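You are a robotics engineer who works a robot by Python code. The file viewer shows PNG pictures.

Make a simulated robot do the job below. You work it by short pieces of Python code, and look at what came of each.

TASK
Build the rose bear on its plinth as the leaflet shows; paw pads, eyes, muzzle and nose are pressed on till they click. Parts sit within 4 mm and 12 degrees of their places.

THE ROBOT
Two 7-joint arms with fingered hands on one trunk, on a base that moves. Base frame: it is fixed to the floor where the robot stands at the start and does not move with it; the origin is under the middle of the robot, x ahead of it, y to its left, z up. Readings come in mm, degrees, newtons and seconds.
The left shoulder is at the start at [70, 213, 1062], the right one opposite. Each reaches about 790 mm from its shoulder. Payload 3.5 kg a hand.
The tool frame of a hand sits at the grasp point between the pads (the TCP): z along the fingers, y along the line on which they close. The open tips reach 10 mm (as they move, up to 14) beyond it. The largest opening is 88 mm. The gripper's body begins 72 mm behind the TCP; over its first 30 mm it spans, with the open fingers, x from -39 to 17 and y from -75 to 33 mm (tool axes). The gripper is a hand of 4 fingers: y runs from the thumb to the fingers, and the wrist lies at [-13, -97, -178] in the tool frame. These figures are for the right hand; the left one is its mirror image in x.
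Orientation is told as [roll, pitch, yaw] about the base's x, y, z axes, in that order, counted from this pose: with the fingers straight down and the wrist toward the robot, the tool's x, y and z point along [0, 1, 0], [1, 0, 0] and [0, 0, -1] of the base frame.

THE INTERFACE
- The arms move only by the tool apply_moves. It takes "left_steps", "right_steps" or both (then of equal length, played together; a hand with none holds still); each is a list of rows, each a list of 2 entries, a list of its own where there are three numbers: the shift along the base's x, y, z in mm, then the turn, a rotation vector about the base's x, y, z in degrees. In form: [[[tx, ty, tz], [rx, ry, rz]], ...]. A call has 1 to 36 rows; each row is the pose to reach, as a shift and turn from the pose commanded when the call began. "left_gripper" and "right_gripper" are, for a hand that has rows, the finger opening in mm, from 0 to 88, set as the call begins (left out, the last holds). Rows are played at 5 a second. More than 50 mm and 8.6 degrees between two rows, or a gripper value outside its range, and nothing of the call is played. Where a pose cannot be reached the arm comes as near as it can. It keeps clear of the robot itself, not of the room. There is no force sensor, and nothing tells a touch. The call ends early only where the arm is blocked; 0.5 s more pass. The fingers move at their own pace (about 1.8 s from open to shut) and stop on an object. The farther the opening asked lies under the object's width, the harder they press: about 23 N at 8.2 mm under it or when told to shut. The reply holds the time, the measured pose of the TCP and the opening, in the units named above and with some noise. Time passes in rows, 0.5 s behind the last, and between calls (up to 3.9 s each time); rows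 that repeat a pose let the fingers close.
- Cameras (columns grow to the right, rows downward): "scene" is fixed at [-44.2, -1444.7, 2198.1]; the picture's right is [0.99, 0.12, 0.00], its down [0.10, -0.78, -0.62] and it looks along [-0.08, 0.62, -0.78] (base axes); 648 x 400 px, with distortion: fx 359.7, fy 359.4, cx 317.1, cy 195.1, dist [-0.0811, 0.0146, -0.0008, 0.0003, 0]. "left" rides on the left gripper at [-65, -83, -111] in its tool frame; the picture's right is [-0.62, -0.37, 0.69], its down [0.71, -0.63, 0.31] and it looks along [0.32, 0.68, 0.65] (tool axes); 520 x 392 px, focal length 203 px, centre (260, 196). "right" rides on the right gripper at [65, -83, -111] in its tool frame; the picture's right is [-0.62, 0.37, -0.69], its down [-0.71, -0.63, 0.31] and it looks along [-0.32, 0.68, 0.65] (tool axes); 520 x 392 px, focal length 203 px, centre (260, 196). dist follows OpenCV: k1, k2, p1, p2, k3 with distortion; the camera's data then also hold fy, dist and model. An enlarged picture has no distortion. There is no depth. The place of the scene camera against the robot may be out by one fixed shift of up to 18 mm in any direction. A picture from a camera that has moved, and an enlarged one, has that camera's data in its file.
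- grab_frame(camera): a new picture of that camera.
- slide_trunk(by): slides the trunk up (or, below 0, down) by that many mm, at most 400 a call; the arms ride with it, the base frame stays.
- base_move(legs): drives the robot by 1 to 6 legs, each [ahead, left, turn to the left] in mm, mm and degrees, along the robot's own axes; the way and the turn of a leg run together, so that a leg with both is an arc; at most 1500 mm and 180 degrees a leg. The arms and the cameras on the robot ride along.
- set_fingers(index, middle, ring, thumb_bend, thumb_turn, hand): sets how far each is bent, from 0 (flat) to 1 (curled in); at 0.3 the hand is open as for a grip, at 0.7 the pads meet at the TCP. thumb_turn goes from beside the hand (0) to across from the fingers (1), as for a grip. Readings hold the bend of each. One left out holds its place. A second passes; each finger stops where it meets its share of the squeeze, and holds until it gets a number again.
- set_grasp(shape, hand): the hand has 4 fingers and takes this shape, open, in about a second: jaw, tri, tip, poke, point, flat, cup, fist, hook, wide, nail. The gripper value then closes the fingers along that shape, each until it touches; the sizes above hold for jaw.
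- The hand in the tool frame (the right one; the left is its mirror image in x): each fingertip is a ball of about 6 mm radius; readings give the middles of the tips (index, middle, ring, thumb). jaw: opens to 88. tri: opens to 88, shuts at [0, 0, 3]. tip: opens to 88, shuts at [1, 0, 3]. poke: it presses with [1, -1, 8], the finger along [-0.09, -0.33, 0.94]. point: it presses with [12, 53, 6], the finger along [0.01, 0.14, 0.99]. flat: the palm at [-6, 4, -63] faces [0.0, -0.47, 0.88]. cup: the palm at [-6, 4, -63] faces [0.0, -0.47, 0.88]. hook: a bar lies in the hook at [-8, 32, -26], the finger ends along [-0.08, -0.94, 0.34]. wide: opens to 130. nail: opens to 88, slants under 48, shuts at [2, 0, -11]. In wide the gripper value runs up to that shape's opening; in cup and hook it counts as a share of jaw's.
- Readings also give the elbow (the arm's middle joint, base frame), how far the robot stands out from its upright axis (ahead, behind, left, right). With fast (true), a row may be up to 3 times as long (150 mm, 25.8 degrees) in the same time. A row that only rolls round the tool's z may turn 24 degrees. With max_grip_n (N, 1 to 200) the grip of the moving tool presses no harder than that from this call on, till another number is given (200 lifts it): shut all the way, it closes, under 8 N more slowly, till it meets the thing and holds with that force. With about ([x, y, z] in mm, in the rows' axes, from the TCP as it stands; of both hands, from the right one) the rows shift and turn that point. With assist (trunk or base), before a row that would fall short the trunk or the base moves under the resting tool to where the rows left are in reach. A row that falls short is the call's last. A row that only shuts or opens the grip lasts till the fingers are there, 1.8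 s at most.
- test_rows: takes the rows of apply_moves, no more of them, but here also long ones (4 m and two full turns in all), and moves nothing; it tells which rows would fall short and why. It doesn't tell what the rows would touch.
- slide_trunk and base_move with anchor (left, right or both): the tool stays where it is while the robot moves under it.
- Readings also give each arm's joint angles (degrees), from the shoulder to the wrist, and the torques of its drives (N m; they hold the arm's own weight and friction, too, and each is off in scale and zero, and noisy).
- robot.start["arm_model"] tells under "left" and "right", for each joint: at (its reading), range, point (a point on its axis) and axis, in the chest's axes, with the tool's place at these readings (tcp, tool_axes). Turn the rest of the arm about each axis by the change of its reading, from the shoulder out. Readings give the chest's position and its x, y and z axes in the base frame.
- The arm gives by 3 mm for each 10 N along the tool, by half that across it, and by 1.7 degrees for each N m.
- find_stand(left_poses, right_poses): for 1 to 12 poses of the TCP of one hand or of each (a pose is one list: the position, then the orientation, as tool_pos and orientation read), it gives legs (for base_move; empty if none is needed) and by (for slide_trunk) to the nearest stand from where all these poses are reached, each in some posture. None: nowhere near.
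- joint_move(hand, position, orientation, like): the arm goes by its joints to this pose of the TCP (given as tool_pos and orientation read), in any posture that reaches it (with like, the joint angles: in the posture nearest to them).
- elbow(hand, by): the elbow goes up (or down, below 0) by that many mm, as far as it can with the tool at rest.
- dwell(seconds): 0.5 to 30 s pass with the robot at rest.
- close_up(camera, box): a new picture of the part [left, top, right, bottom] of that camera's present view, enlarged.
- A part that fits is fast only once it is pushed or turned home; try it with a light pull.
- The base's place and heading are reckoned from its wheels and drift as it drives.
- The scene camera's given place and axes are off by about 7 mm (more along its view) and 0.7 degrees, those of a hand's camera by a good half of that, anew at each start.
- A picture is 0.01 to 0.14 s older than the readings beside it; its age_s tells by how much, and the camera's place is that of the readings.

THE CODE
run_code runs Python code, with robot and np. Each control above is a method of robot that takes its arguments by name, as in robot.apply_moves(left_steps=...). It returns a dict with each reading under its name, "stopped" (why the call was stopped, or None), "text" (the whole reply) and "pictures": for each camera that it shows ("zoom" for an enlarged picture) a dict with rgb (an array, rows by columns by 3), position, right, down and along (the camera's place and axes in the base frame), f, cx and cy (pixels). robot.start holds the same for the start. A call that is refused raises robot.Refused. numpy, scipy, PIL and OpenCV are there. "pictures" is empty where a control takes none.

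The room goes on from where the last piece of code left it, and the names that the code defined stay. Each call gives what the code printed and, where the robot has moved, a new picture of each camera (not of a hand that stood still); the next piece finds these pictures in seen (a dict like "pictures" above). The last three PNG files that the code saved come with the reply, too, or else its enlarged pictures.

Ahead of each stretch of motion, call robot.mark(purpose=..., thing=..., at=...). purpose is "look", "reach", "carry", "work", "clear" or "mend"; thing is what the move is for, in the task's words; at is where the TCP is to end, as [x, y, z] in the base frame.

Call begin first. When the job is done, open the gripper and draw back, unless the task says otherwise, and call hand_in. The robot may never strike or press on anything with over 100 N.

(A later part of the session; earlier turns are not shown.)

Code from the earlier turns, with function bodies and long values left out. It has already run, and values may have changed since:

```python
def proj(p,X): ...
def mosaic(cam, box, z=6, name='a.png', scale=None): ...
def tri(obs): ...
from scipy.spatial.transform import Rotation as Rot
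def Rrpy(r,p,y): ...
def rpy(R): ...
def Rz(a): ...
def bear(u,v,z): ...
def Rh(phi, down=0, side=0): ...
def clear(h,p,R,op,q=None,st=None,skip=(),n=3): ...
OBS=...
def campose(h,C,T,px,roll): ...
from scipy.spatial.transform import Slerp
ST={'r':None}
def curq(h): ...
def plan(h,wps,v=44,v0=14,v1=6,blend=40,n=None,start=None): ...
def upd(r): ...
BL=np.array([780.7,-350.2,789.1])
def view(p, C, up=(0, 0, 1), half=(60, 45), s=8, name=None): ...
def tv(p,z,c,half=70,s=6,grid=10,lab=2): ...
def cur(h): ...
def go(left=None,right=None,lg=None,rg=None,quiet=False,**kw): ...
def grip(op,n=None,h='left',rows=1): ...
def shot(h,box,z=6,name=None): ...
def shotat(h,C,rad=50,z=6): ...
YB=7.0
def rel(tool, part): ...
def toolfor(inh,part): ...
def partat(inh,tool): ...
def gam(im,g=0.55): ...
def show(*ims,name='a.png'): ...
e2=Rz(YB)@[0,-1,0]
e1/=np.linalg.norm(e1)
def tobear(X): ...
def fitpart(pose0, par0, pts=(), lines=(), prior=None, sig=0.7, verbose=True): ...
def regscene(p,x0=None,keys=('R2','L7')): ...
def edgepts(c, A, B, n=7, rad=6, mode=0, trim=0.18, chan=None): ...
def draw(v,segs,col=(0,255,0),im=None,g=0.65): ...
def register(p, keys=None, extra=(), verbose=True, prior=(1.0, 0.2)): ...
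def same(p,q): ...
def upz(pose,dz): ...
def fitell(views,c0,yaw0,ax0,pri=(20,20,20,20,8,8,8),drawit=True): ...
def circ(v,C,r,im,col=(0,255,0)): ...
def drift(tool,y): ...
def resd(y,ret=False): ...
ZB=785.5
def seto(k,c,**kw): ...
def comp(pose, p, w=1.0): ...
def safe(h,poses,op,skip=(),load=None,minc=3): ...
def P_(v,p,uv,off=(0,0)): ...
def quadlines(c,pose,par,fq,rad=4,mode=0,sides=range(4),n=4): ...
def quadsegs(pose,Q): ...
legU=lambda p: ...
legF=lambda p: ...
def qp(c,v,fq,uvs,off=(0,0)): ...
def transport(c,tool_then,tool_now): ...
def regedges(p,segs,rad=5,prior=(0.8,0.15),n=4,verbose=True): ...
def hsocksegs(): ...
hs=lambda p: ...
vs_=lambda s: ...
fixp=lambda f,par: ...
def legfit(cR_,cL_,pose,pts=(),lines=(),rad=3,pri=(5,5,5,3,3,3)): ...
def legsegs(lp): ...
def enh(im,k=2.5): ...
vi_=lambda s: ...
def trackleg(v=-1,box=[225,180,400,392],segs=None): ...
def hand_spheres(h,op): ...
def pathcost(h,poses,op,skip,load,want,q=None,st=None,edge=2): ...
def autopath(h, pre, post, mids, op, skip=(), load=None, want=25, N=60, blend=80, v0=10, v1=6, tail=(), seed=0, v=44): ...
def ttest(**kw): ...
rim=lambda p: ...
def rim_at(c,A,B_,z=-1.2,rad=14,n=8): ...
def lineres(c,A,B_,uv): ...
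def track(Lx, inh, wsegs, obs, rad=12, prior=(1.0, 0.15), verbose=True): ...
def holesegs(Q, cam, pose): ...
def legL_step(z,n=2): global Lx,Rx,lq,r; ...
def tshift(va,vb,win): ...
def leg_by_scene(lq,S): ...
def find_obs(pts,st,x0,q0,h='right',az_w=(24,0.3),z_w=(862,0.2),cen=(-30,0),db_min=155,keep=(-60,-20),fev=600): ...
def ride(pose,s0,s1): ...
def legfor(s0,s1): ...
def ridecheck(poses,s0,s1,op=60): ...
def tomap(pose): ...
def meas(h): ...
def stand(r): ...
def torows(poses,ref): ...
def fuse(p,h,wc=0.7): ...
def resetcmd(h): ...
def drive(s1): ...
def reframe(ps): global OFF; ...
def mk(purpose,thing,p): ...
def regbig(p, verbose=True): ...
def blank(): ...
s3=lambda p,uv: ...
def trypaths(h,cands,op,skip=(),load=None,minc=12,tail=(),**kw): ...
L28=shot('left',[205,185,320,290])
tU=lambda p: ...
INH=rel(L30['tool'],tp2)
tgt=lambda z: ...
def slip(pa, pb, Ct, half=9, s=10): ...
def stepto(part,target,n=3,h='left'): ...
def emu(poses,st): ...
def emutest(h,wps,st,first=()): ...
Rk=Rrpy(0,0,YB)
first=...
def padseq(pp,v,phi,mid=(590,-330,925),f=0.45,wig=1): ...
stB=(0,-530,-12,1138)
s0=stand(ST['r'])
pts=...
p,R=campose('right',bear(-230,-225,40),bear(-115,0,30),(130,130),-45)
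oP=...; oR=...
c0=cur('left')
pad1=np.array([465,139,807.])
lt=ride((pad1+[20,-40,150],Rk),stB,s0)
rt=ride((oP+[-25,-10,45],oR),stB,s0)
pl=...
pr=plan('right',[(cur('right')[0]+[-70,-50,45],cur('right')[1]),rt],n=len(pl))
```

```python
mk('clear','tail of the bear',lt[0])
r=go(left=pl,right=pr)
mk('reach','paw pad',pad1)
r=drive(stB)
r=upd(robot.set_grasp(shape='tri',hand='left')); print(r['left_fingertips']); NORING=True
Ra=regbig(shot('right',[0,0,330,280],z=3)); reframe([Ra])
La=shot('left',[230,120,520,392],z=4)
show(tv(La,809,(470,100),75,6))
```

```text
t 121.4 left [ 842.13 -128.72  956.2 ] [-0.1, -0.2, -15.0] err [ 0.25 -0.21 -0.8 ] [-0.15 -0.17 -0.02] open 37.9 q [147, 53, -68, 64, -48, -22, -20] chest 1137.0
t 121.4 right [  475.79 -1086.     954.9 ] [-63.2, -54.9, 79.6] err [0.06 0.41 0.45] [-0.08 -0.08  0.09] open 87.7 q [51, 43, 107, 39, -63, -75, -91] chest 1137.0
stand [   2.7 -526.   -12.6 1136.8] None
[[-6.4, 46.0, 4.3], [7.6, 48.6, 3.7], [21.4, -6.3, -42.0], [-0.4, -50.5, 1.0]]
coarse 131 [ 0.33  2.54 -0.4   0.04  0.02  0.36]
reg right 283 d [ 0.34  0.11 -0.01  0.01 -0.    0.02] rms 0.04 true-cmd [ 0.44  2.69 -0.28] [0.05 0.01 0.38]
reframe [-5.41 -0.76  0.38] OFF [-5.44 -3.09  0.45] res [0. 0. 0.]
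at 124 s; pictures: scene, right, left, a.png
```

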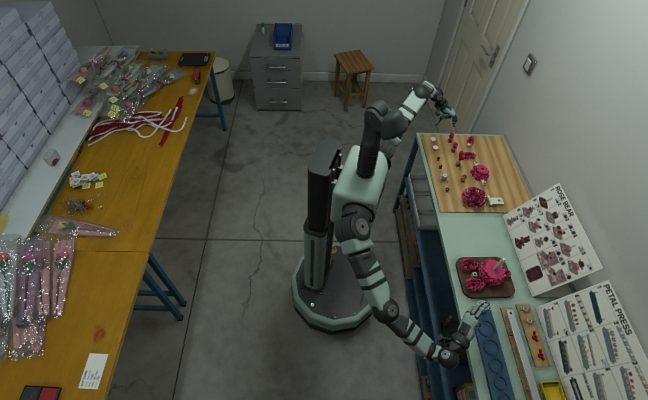

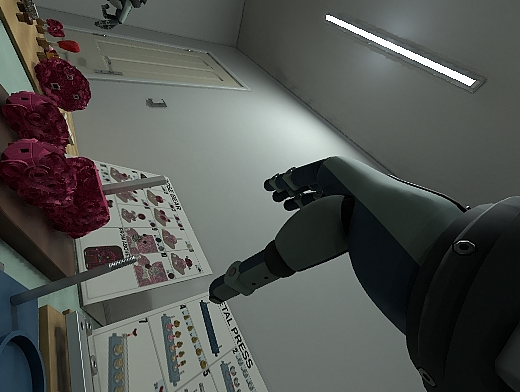

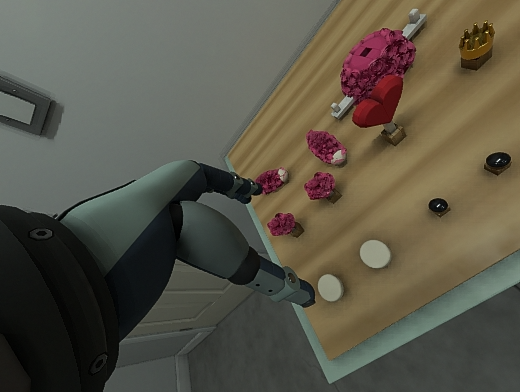

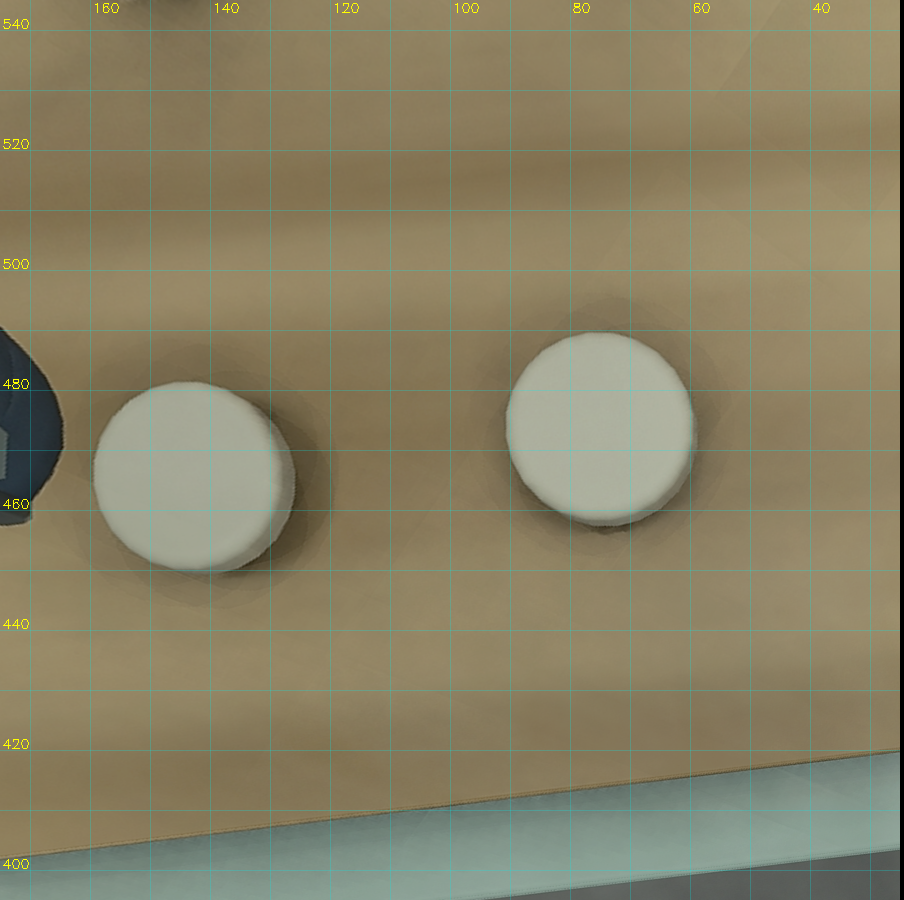

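```python
Ra2=register(shot('right',[60,140,260,392],z=4)); Rp=same(shot('right',[0,0,87,65]),Ra2)
S8=mosaic('scene',[410,120,640,310],z=6,name=None); S8c,XS=regscene(S8)
v1=view(Rp,(470,110,805),half=(45,28),s=10); v2=view(S8c,(470,110,805),half=(50,50),s=9)
show(gam(v1['rgb'],.5),gam(v2['rgb'],.8))
```

```text
reg right 464 d [ 0.25 -0.   -0.45  0.04  0.02  0.03] rms 0.05 true-cmd [ 0.01  0.03 -0.33] [0.04 0.01 0.03]
scene reg 214 [ 17.31   8.13 -13.03   0.08  -1.01   0.03] 0.1270658562061698
at 124 s; pictures: a.png
```

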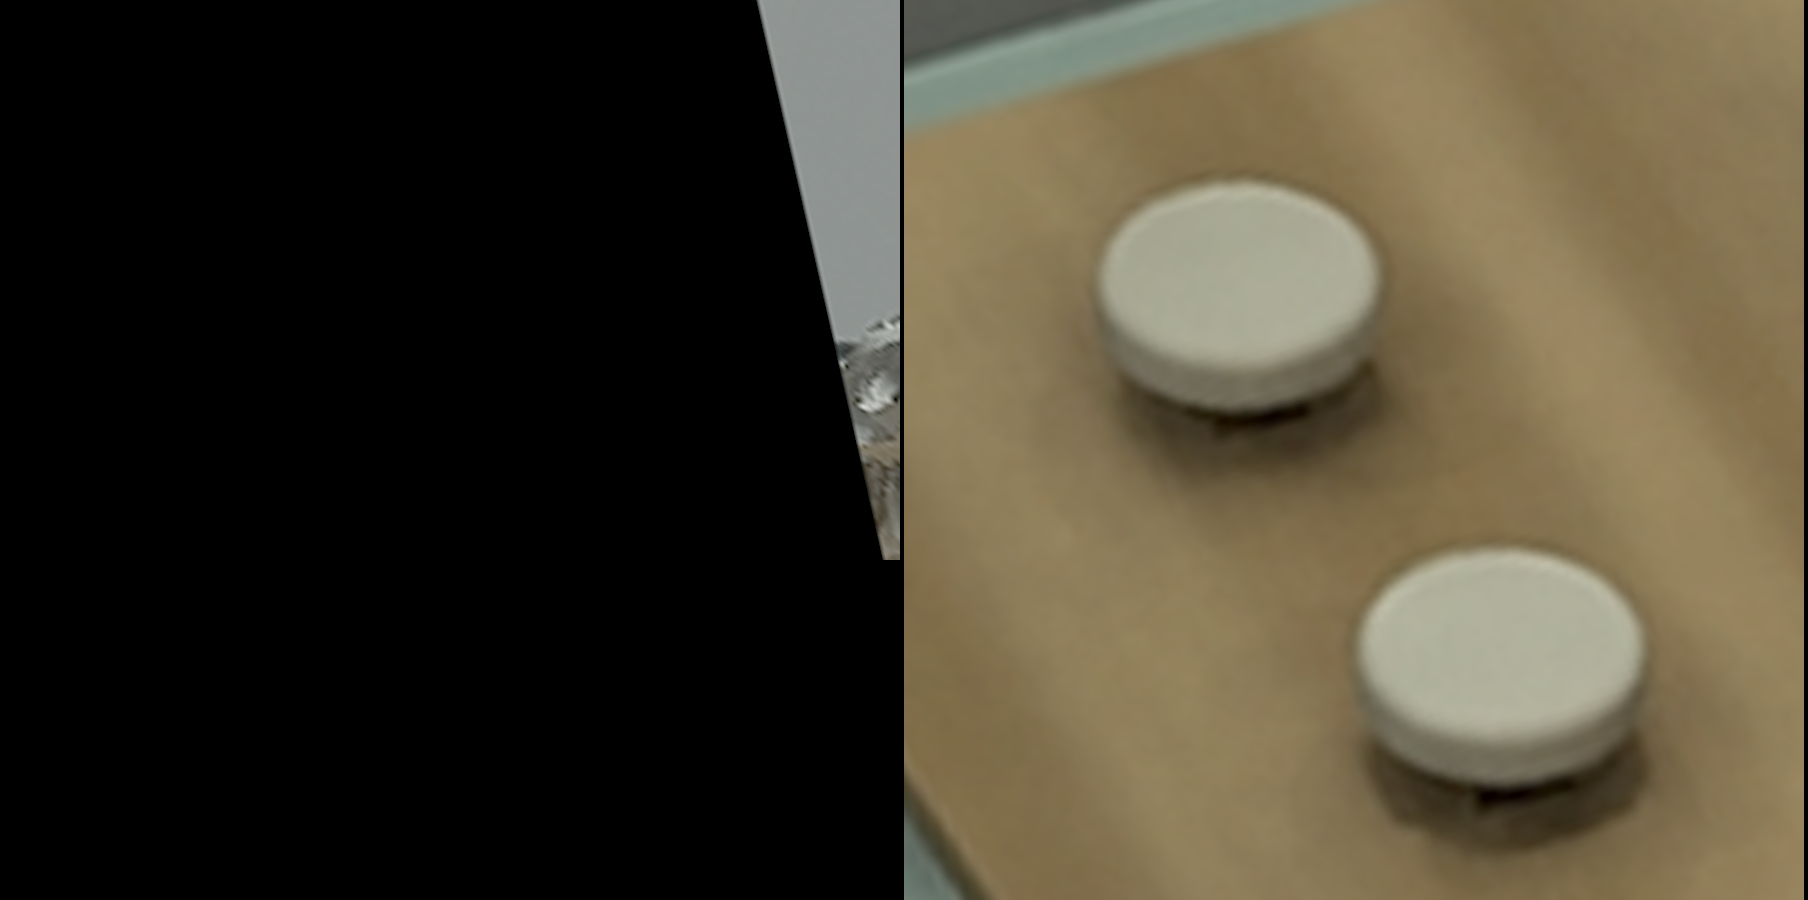

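```python
for nm,uv,c in [('pad1',(1240-904,277),(465.5,143.7)),('pad2',(1502-904,644),(473.8,75))]:
    print(nm,tri([(v2,uv),(La,proj(La,[*c,809.]))]))
print('board under tail',partat(INH,L28['tool'])[0])
pts=np.array([bear(-175,46,20),bear(-170,-46,20),bear(-117,65,0),bear(-117,-65,0),bear(-117,46,45),bear(-100,-46,45),BL+e1*100+e2*60,BL+e1*230+e2*200,[440,144,795],[466,144,850]])
sN=stand(ST['r'])
oP,oR=find_obs(pts,sN,np.r_[oP,rpy(oR)],curq('right'),az_w=(60,0.6),z_w=(840,0.2),cen=(-120,0),db_min=125,keep=(-150,-40),fev=900)
OBS['pad1']=('cyl',(466,144),16,ZB,810); OBS['pad2']=('cyl',(474,75),16,ZB,810)
pre=(np.array([466.,144,850]),Rk)
pl=plan('left',[upz(pre,30),pre],v0=12); pr=plan('right',[(oP,oR)],n=len(pl))
a=safe('left',pl,52,minc=12); b=safe('right',pr,88,minc=20); blank()
```

```text
pad1 (array([467.85, 147.39, 800.77]), array([0.6, 0.6]))
pad2 (array([475.78,  76.19, 802.69]), array([0.5, 0.5]))
board under tail [529.51  20.73 787.45]
[ 524.8 -905.3  912.5  -60.4  -59.5  106.2] vis 18.0 m 25 e 0.3 cl (30.7, 'press', 18) db 125 az 60 cam [-272. -260.   44.] [  48.   36.  121.   31.  -31.  -90. -114.]
left 7 rows, clear [('pad1', 33.8, 6, 18), ('ear1', 41.6, 6, 1), ('board', 55.0, 6, 18), ('table', 60.5, 6, 18), ('pad2', 63.9, 5, 0)]
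test: every row is in reach
right 7 rows, clear [('press', 30.7, 6, 18), ('presspin', 76.3, 6, 18), ('table', 82.2, 6, 18), ('plinth', 143.0, 6, 18)]
test: every row is in reach
at 124 s; pictures: scene, a.png
```

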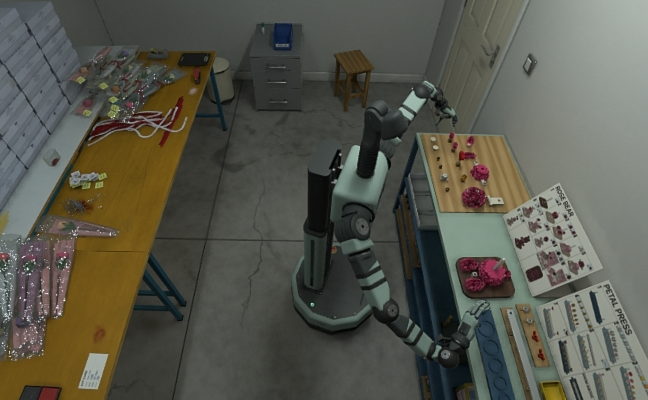

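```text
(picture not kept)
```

```python
pad1=np.array([467.3,147.0,802.]); pre=(pad1+Rk@[-1,1,0]+[0,0,30],Rk)
pl=plan('left',[upz(pre,40),pre],v0=12); pr=plan('right',[(oP,oR)],n=len(pl))
r=go(left=pl,right=pr,lg=50); print(r['left_fingertips'])
Ra=register(shot('right',[60,120,260,392],z=4)); Rp=same(shotat('right',pad1+[0,0,10],60),Ra); La=shot('left',[225,180,400,310])
t,R=La['tool']; tips=np.array(r['left_fingertips'])@R.T+t
v1=view(Rp,pad1+[0,0,10],half=(45,32),s=10); im=gam(v1['rgb'],.5).copy()
for k in (0,1,3): circ(v1,tips[k],6,im)
def ring(pose,r_,z=0,n=24): P=[pose[0]+pose[1]@np.array([r_*np.cos(a),r_*np.sin(a),z]) for a in np.linspace(0,2*np.pi,n+1)]; return list(zip(P[:-1],P[1:]))
draw(v1,ring((pad1,np.eye(3)),15.7),im=im)
show(im,draw(view(La,pad1,half=(30,32),s=10),ring((pad1,np.eye(3)),15.7)))
```

```text
t 126.5 left [469.4  146.77 830.3 ] [-0.2, 0.1, 7.5] err [ 0.97  0.62 -1.7 ] [-0.21  0.07  0.14] open 50.6 q [126, 76, -36, 43, -37, -28, -33] chest 1136.8
t 126.5 right [ 524.5  -905.43  912.5 ] [-60.5, -59.4, 105.8] err [-0.35 -0.13 -0.05] [-0.09 -0.09 -0.07] open 87.7 q [50, 32, 122, 24, -40, -94, -106] chest 1136.8
[[-6.4, 31.7, 2.3], [7.3, 31.5, 2.8], [21.1, -6.2, -46.3], [-0.4, -31.8, 3.5]]
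reg right 321 d [ 0.58 -0.52 -0.21 -0.12  0.02 -0.04] rms 0.05 true-cmd [ 0.54 -0.09  0.46] [-0.15 -0.1  -0.07]
at 126 s; pictures: scene, right, left, a.png
```

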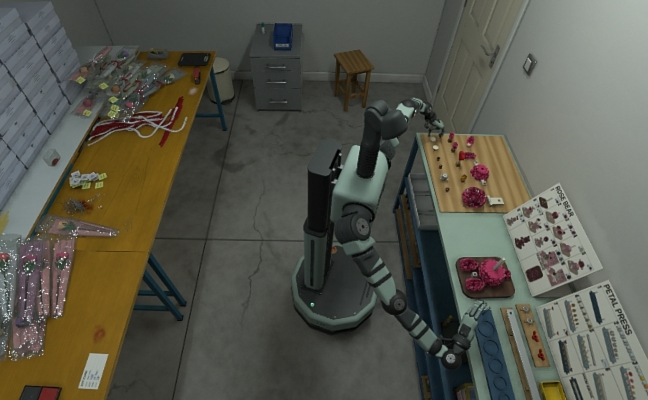

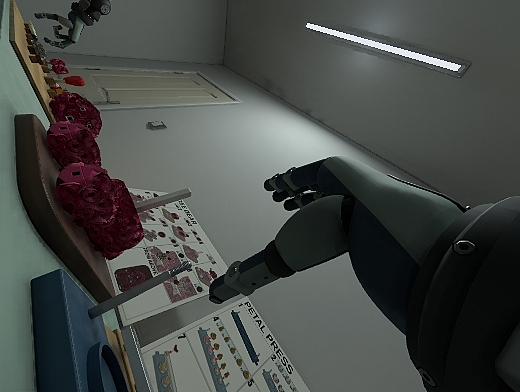

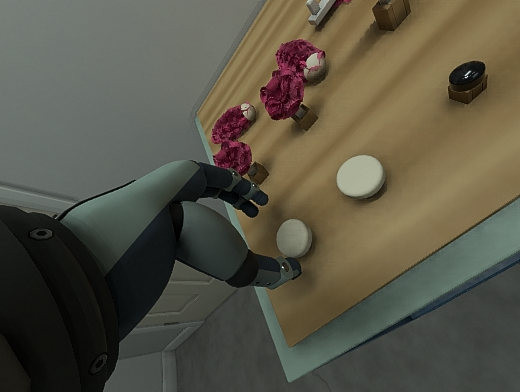

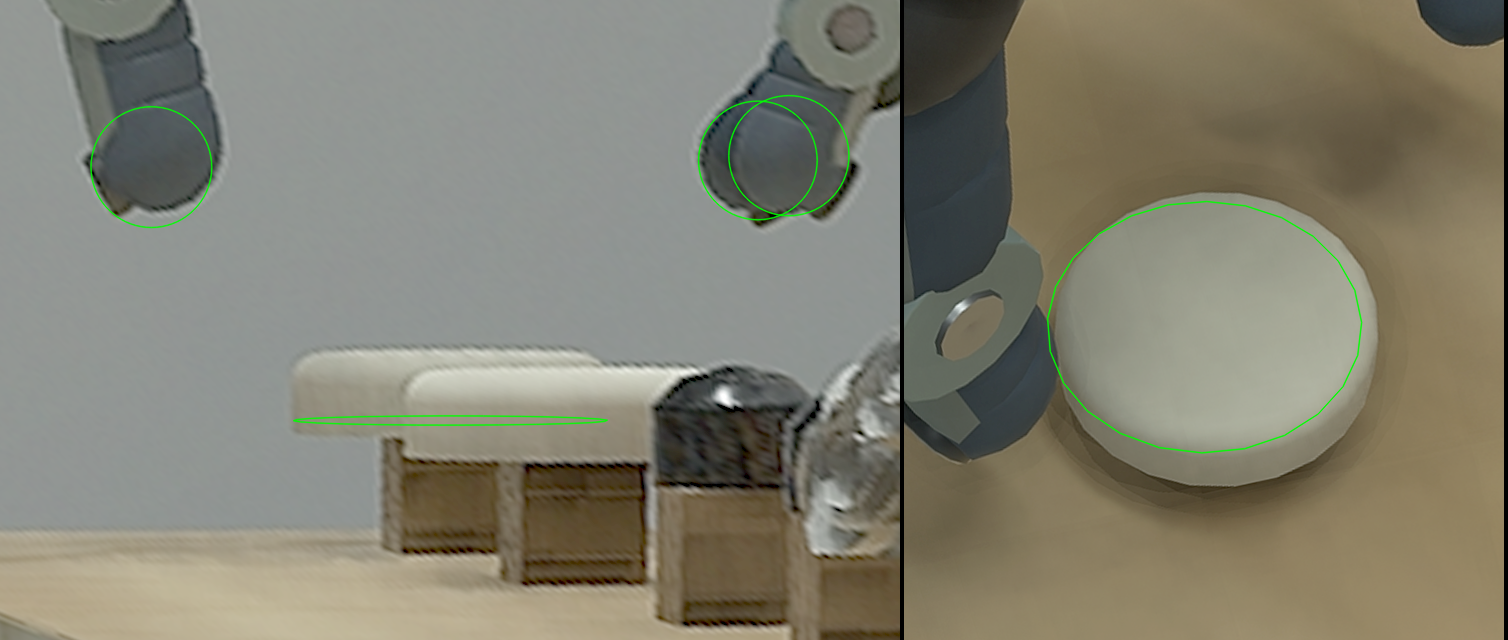

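```python
def cylfit(c,pose,par,rad=14,pri=(5,5,.3,.01,.01,.01,.3),skip=lambda P:False,verbose=True,n=36):
    # pose: centre of the back face, z toward the front face; par: radius, height of the straight rim
    hgt=par[1]; r_=par[0]
    for it,rd_ in enumerate([rad,4,2.5]):
        cam=(c['position']-pose[0])@pose[1]; L_=[]
        for a in np.linspace(0,2*np.pi,n,endpoint=False):
            nn=np.array([np.cos(a),np.sin(a),0]); tt=np.array([-nn[1],nn[0],0]); fac=(cam-nn*r_)@nn/np.linalg.norm((cam-nn*r_)[:2])
            if abs(fac)<0.2: continue
            z=(0 if fac>0 else hgt) if cam[2]>hgt else ((hgt if fac>0 else 0) if cam[2]<0 else None)
            if z is None: continue
            f=lambda p,nn=nn,tt=tt,z=z:(nn*p[0]-tt*1+[0,0,z],nn*p[0]+tt*1+[0,0,z]); A,B_=f([r_])
            if skip(pose[0]+pose[1]@(nn*r_+[0,0,z])): continue
            L_+=[(c,f,uv) for uv in edgepts(c,pose[0]+pose[1]@A,pose[0]+pose[1]@B_,n=1,rad=rd_,trim=0.5-1e-3)]
        pose,pr_=fitpart(pose,[r_],[],L_,prior=pri,sig=1.0,verbose=False); r_=pr_[0]
    if verbose: print('cyl',pose[0],'r',round(r_,2),len(L_))
    return pose,r_
PADH=6.6
pp,pr_=cylfit(La,(np.array([465.,143.5,800.9]),np.eye(3)),[15.7,PADH])
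pk=pp[0]+[0,0,3.4+2.8-0.5]-Rk@[0.5,-1,0]
t=comp((pk,Rk),La); print(pk,t[0])
r=go(left=plan('left',[upz(t,12),t],v=8,v0=8,v1=3))
Rp=same(shotat('right',pad1+[0,0,10],60),Ra); v1=view(Rp,pad1+[0,0,5],half=(40,22),s=10)
Lb=shot('left',[215,180,320,290])
r=grip(0,20,rows=3)
Rq=same(shotat('right',pad1+[0,0,10],60),Ra); Lc=shot('left',[215,180,320,290]); v3=view(Rq,pad1+[0,0,5],half=(40,22),s=10)
show(np.vstack([gam(v1['rgb'],.5),gam(v3['rgb'],.5)]),draw(view(Lb,pp[0],half=(26,26),s=10),ring(pp,pr_)+ring(pp,pr_,PADH)),draw(view(Lc,pp[0],half=(26,26),s=10),ring(pp,pr_)+ring(pp,pr_,PADH)))
```

```text
cyl [465.81 143.8  800.85] r 15.41 32
[466.87 143.44 806.55] [466.56 143.2  807.73]
t 127.6 left [467.31 145.05 805.9 ] [-0.5, 0.1, 7.5] err [ 0.75  1.85 -1.83] [-0.51  0.03  0.14] open 50.6 q [118, 79, -23, 43, -32, -28, -39] chest 1136.8
t 129.5 open 21.9 tips [[-7.7, 16.6, 3.1], [9.4, 16.3, 2.6], [20.4, -6.0, -49.5], [0.8, -20.3, 1.9]]
at 130 s; pictures: scene, left, a.png
```

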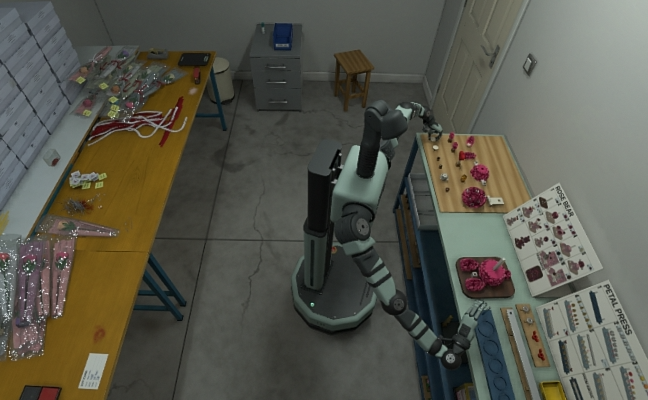

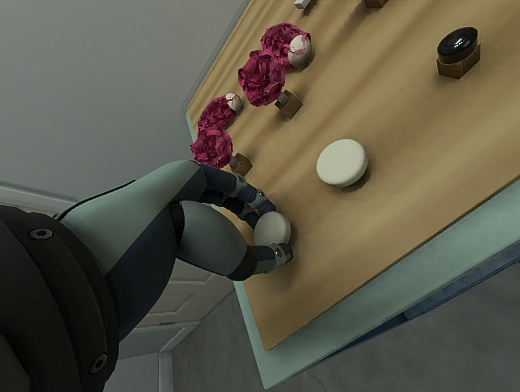

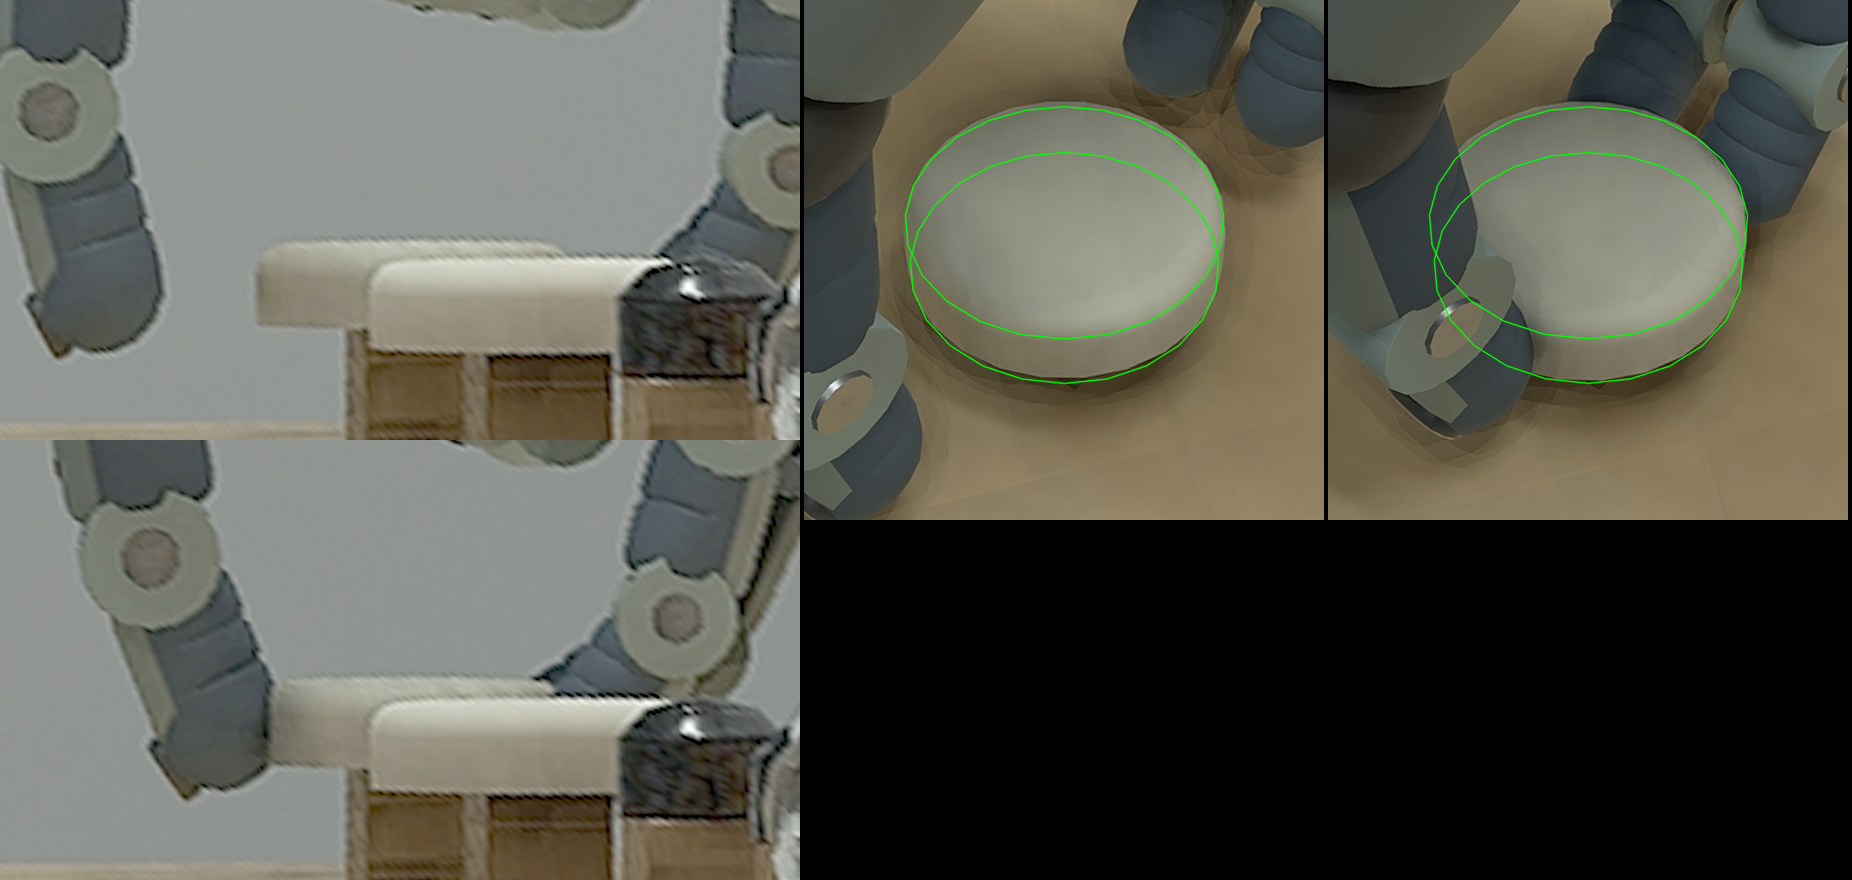

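```python
pp2,_=cylfit(Lc,pp,[pr_,PADH],rad=8,pri=(2,2,.2,.01,.01,.01,.05),skip=lambda P:((P-Lc['tool'][0])@Lc['tool'][1])[1]<-8 )
# part frame: origin on the back face, z along the peg (into the socket), x,y along the peg's sides
INH=rel(Lc['tool'],(pp2[0],Rrpy(0,0,YB))); print(INH[0])
RP=Rh(90,0); sock=lambda u,v:(bear(-117.35+u,v,20.1),RP)
hov=toolfor(INH,sock(-42,45.8)); c0=cur('left'); OBS.pop('pad1'); load=[(0,0,5,17)]
mid=lambda p,f:(np.array(p,float),Slerp([0,1],Rot.from_matrix([Rk,hov[1]]))(f).as_matrix())
pl=trypaths('left',[[upz(c0,20),upz(c0,95),mid(p,f),(bear(-175,125,50),hov[1]),hov] for p,f in [((540,-300,945),0.42),((590,-330,945),0.42),((600,-340,935),0.45)]],22,load=load,blend=60,v0=5,minc=6,tail=[toolfor(INH,sock(4,45.8))]); blank()
```

```text
cyl [465.5  144.17 801.2 ] r 15.57 21
[-0.14 -1.56  5.41]
0 28 every row is in reach
left 28 rows, clear [('L:plinth', 16.6, 27, 0), ('board', 17.5, 0, 18), ('L:legL', 18.8, 27, 0), ('L:table', 19.8, 27, 0), ('table', 23.0, 0, 18)]
test: every row is in reach
at 130 s; pictures: scene, a.png
```

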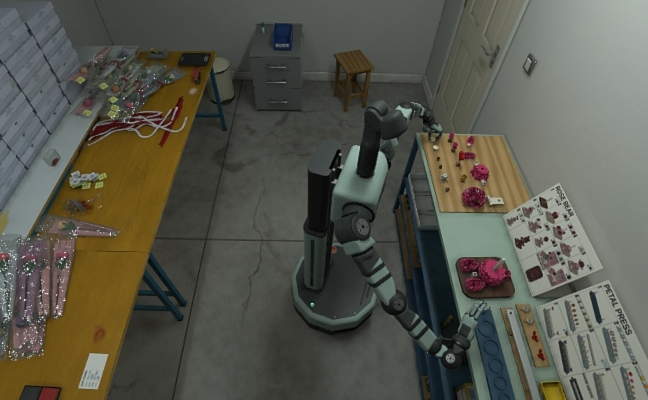

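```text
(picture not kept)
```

```python
import inspect, types, time
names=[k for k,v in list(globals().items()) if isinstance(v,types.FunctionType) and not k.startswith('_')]
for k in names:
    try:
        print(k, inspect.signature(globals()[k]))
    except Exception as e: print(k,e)
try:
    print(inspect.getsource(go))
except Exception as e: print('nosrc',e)
print(len(pl))
for p,R in pl: print(np.round(p,1), np.round(rpy(R),1))
```

```text
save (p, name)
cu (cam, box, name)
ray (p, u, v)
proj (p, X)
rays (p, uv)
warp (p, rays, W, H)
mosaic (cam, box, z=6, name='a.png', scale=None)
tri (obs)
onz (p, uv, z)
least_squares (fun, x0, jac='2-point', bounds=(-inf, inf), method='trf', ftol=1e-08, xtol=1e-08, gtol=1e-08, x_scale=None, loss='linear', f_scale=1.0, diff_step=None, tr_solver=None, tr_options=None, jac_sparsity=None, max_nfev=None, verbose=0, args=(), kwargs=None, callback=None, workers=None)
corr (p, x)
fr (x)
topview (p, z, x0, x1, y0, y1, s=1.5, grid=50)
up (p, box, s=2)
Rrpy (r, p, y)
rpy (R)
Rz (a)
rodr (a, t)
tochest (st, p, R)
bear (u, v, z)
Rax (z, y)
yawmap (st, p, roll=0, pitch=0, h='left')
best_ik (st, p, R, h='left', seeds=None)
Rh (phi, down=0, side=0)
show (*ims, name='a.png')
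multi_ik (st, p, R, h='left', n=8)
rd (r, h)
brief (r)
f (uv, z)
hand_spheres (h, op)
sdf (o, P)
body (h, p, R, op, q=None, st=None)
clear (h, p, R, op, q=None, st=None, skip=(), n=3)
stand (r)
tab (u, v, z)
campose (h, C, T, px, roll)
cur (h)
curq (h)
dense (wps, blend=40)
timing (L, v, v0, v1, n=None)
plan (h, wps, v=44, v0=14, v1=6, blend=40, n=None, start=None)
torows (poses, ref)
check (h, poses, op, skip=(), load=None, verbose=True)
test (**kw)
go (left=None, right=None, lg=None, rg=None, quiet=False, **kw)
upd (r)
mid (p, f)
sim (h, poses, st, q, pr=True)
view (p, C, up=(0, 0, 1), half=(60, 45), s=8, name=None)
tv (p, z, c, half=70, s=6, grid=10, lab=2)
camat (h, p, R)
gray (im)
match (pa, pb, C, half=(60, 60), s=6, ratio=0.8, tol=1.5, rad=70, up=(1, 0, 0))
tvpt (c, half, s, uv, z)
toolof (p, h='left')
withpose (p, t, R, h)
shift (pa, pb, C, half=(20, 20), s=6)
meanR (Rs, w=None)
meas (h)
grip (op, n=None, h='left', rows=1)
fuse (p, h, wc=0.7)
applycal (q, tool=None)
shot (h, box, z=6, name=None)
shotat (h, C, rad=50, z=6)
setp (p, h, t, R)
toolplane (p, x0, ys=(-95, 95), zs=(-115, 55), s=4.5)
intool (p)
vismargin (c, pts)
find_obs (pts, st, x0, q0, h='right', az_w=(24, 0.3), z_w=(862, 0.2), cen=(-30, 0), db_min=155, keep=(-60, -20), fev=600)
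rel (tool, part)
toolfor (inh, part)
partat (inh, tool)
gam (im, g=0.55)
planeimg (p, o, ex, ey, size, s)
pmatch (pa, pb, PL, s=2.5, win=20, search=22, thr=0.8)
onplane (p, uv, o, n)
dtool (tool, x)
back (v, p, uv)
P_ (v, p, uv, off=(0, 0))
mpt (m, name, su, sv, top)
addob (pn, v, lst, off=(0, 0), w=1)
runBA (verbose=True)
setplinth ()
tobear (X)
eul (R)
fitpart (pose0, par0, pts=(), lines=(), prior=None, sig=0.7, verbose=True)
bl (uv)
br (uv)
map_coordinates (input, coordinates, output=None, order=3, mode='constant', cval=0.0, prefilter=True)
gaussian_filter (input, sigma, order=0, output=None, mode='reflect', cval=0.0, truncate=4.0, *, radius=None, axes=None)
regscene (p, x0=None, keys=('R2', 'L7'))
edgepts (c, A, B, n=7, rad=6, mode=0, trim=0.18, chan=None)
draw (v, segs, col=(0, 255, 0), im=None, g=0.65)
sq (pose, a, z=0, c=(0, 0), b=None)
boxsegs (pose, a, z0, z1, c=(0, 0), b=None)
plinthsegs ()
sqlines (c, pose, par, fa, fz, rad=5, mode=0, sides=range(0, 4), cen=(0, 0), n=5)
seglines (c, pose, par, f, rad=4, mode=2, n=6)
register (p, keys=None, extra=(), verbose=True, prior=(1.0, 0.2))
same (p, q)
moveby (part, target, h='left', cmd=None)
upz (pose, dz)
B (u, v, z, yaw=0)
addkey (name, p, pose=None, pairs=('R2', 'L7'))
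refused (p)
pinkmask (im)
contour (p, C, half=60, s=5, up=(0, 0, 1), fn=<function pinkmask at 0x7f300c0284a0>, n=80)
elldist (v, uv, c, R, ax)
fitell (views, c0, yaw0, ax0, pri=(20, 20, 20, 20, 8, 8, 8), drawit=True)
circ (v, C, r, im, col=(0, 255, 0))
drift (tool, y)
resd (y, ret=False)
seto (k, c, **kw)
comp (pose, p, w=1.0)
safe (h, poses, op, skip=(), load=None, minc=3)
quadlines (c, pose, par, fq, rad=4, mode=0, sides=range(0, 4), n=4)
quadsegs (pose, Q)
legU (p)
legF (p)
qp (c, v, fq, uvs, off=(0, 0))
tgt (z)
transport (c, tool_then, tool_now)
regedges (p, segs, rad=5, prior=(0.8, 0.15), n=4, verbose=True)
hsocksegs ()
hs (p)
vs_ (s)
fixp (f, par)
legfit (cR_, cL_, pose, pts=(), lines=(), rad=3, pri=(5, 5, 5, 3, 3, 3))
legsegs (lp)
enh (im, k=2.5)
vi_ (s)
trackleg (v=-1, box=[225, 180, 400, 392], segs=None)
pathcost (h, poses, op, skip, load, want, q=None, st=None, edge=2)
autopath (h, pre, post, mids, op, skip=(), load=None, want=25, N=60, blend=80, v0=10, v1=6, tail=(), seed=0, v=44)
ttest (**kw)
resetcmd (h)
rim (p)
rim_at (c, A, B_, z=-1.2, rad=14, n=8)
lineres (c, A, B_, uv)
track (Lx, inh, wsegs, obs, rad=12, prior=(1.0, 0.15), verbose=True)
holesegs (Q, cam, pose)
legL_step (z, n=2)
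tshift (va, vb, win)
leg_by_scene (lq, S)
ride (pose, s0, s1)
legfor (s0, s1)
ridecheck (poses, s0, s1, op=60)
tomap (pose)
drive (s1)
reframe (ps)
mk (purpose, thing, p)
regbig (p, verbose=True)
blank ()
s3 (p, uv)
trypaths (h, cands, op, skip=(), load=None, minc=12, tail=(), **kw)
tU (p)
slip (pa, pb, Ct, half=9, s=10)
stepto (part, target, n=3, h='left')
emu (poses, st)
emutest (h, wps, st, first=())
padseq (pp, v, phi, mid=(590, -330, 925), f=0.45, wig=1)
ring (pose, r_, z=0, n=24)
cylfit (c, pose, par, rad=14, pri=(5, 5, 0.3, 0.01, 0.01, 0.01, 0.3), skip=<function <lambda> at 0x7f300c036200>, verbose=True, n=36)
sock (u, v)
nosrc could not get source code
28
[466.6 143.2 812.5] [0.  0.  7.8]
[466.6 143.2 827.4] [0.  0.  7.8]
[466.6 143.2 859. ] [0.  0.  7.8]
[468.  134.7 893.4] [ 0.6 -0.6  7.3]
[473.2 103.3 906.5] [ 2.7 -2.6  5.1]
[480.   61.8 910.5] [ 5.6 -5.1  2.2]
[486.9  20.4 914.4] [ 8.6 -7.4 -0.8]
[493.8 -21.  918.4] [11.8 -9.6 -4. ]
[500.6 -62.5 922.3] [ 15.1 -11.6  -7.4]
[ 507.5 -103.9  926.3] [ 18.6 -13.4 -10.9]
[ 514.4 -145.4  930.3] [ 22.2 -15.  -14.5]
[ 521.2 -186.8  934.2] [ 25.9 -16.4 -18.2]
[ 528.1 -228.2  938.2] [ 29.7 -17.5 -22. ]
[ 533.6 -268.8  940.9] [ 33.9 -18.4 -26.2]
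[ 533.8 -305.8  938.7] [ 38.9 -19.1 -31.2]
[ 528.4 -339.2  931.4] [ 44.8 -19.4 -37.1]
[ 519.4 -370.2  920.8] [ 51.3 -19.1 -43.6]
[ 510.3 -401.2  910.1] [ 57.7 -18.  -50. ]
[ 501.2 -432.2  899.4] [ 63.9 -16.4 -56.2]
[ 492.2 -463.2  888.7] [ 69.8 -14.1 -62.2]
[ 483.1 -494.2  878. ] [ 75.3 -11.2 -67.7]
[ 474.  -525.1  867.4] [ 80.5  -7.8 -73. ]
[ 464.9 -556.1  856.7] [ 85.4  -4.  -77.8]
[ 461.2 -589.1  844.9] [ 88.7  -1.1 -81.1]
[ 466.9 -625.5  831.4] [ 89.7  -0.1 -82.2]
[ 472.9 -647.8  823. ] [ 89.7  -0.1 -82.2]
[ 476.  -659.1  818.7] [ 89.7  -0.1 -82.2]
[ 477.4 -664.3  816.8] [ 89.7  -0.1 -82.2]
at 130 s; pictures: none, as the robot has not moved
```

```python
Lpre=shot('left',[160,100,400,330],z=3)
mk('carry','paw pad',hov[0])
r=go(left=pl)
print(meas('left'), r['stopped'])
Lh=shot('left',[0,0,520,392],z=2)
Rh_=shot('right',[0,60,260,330],z=4)
show(gam(Lh['rgb']),name='a.png');show(gam(Rh_['rgb']),name='b.png')
```

```text
t 137.3 left [ 479.   -664.68  817.2 ] [89.6, -0.1, -82.7] err [ 1.64 -0.37  0.44] [-0.06  0.08 -0.08] open 21.6 q [84, -14, 33, 95, 29, 100, -95] chest 1137.7
(array([ 479.  , -664.68,  817.2 ]), array([[ 0.01,  0.13,  0.99],
       [ 0.  , -0.99,  0.13],
       [ 1.  ,  0.  , -0.01]])) None
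at 137 s; pictures: scene, left, a.png, b.png
```

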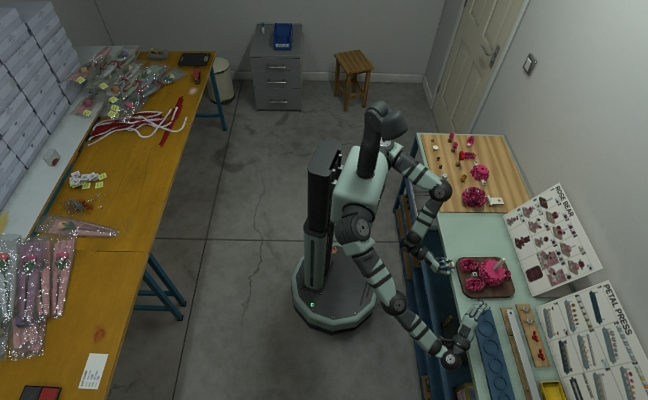

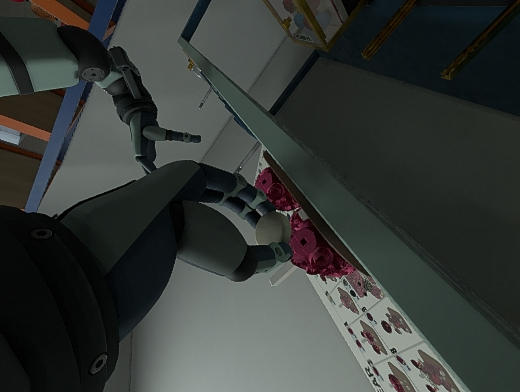

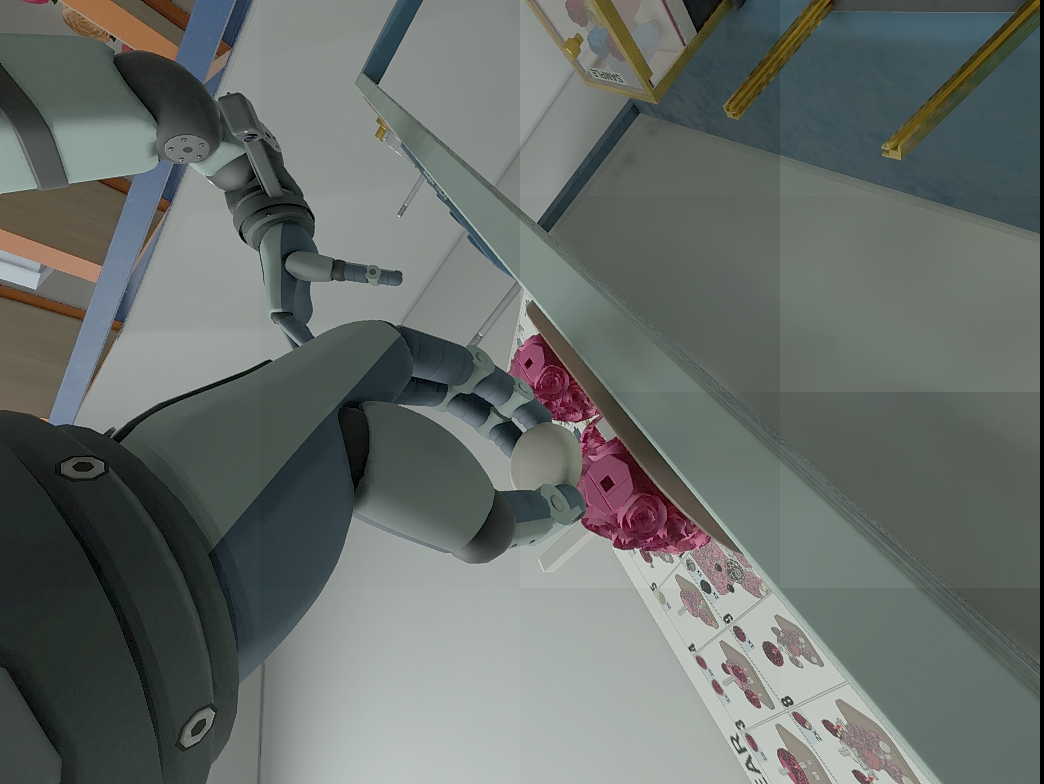

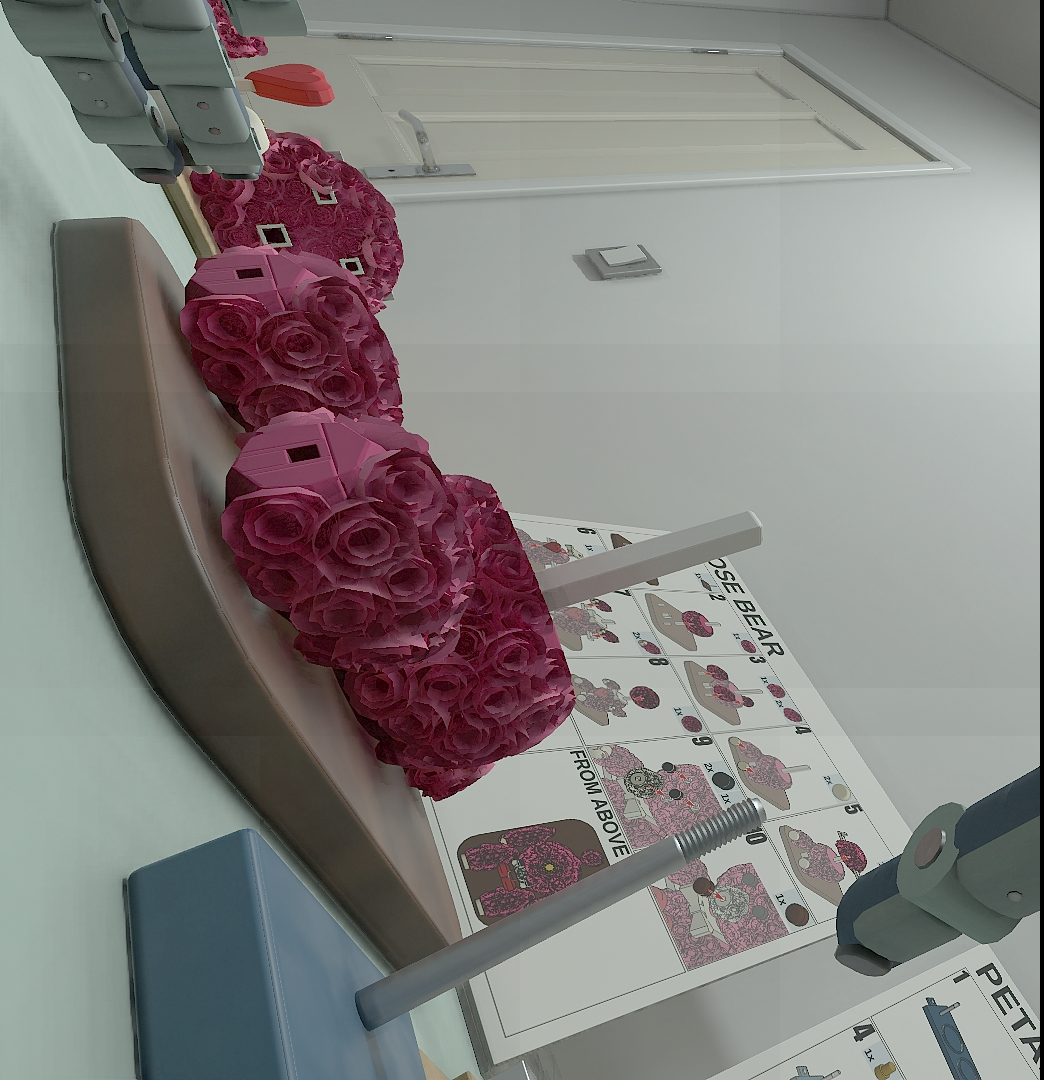

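```python
Ra=register(shot('right',[60,120,260,392],z=4))
Rz_=same(shot('right',[10,60,110,200],z=6),Ra)
Lz=shot('left',[240,150,340,290],z=6)
print(Lz.keys())
pp=partat(INH,meas('left')); print(tobear(pp[0]))
vR=view(Rz_,bear(-140,45.8,20),half=(45,28),s=16)
vL=view(Lz,bear(-135,45.8,20),half=(45,28),s=16)
print(type(vR), vR.keys() if isinstance(vR,dict) else None)
show(gam(vR['rgb']),name='a.png');show(gam(vL['rgb']),name='b.png')
```

```text
reg right 321 d [ 1.08  0.05  0.07  0.01 -0.    0.04] rms 0.04 true-cmd [ 0.27 -2.22 -0.3 ] [ 0.18 -0.02 -0.03]
dict_keys(['position', 'right', 'down', 'along', 'f', 'cx', 'cy', 'age_s', 'rgb', 'tool', 'h', 'cmd', 'time', 'raw', 'fused'])
[-157.77   45.2    20.53]
<class 'dict'> dict_keys(['position', 'right', 'down', 'along', 'f', 'cx', 'cy', 'rgb'])
at 137 s; pictures: a.png, b.png
```

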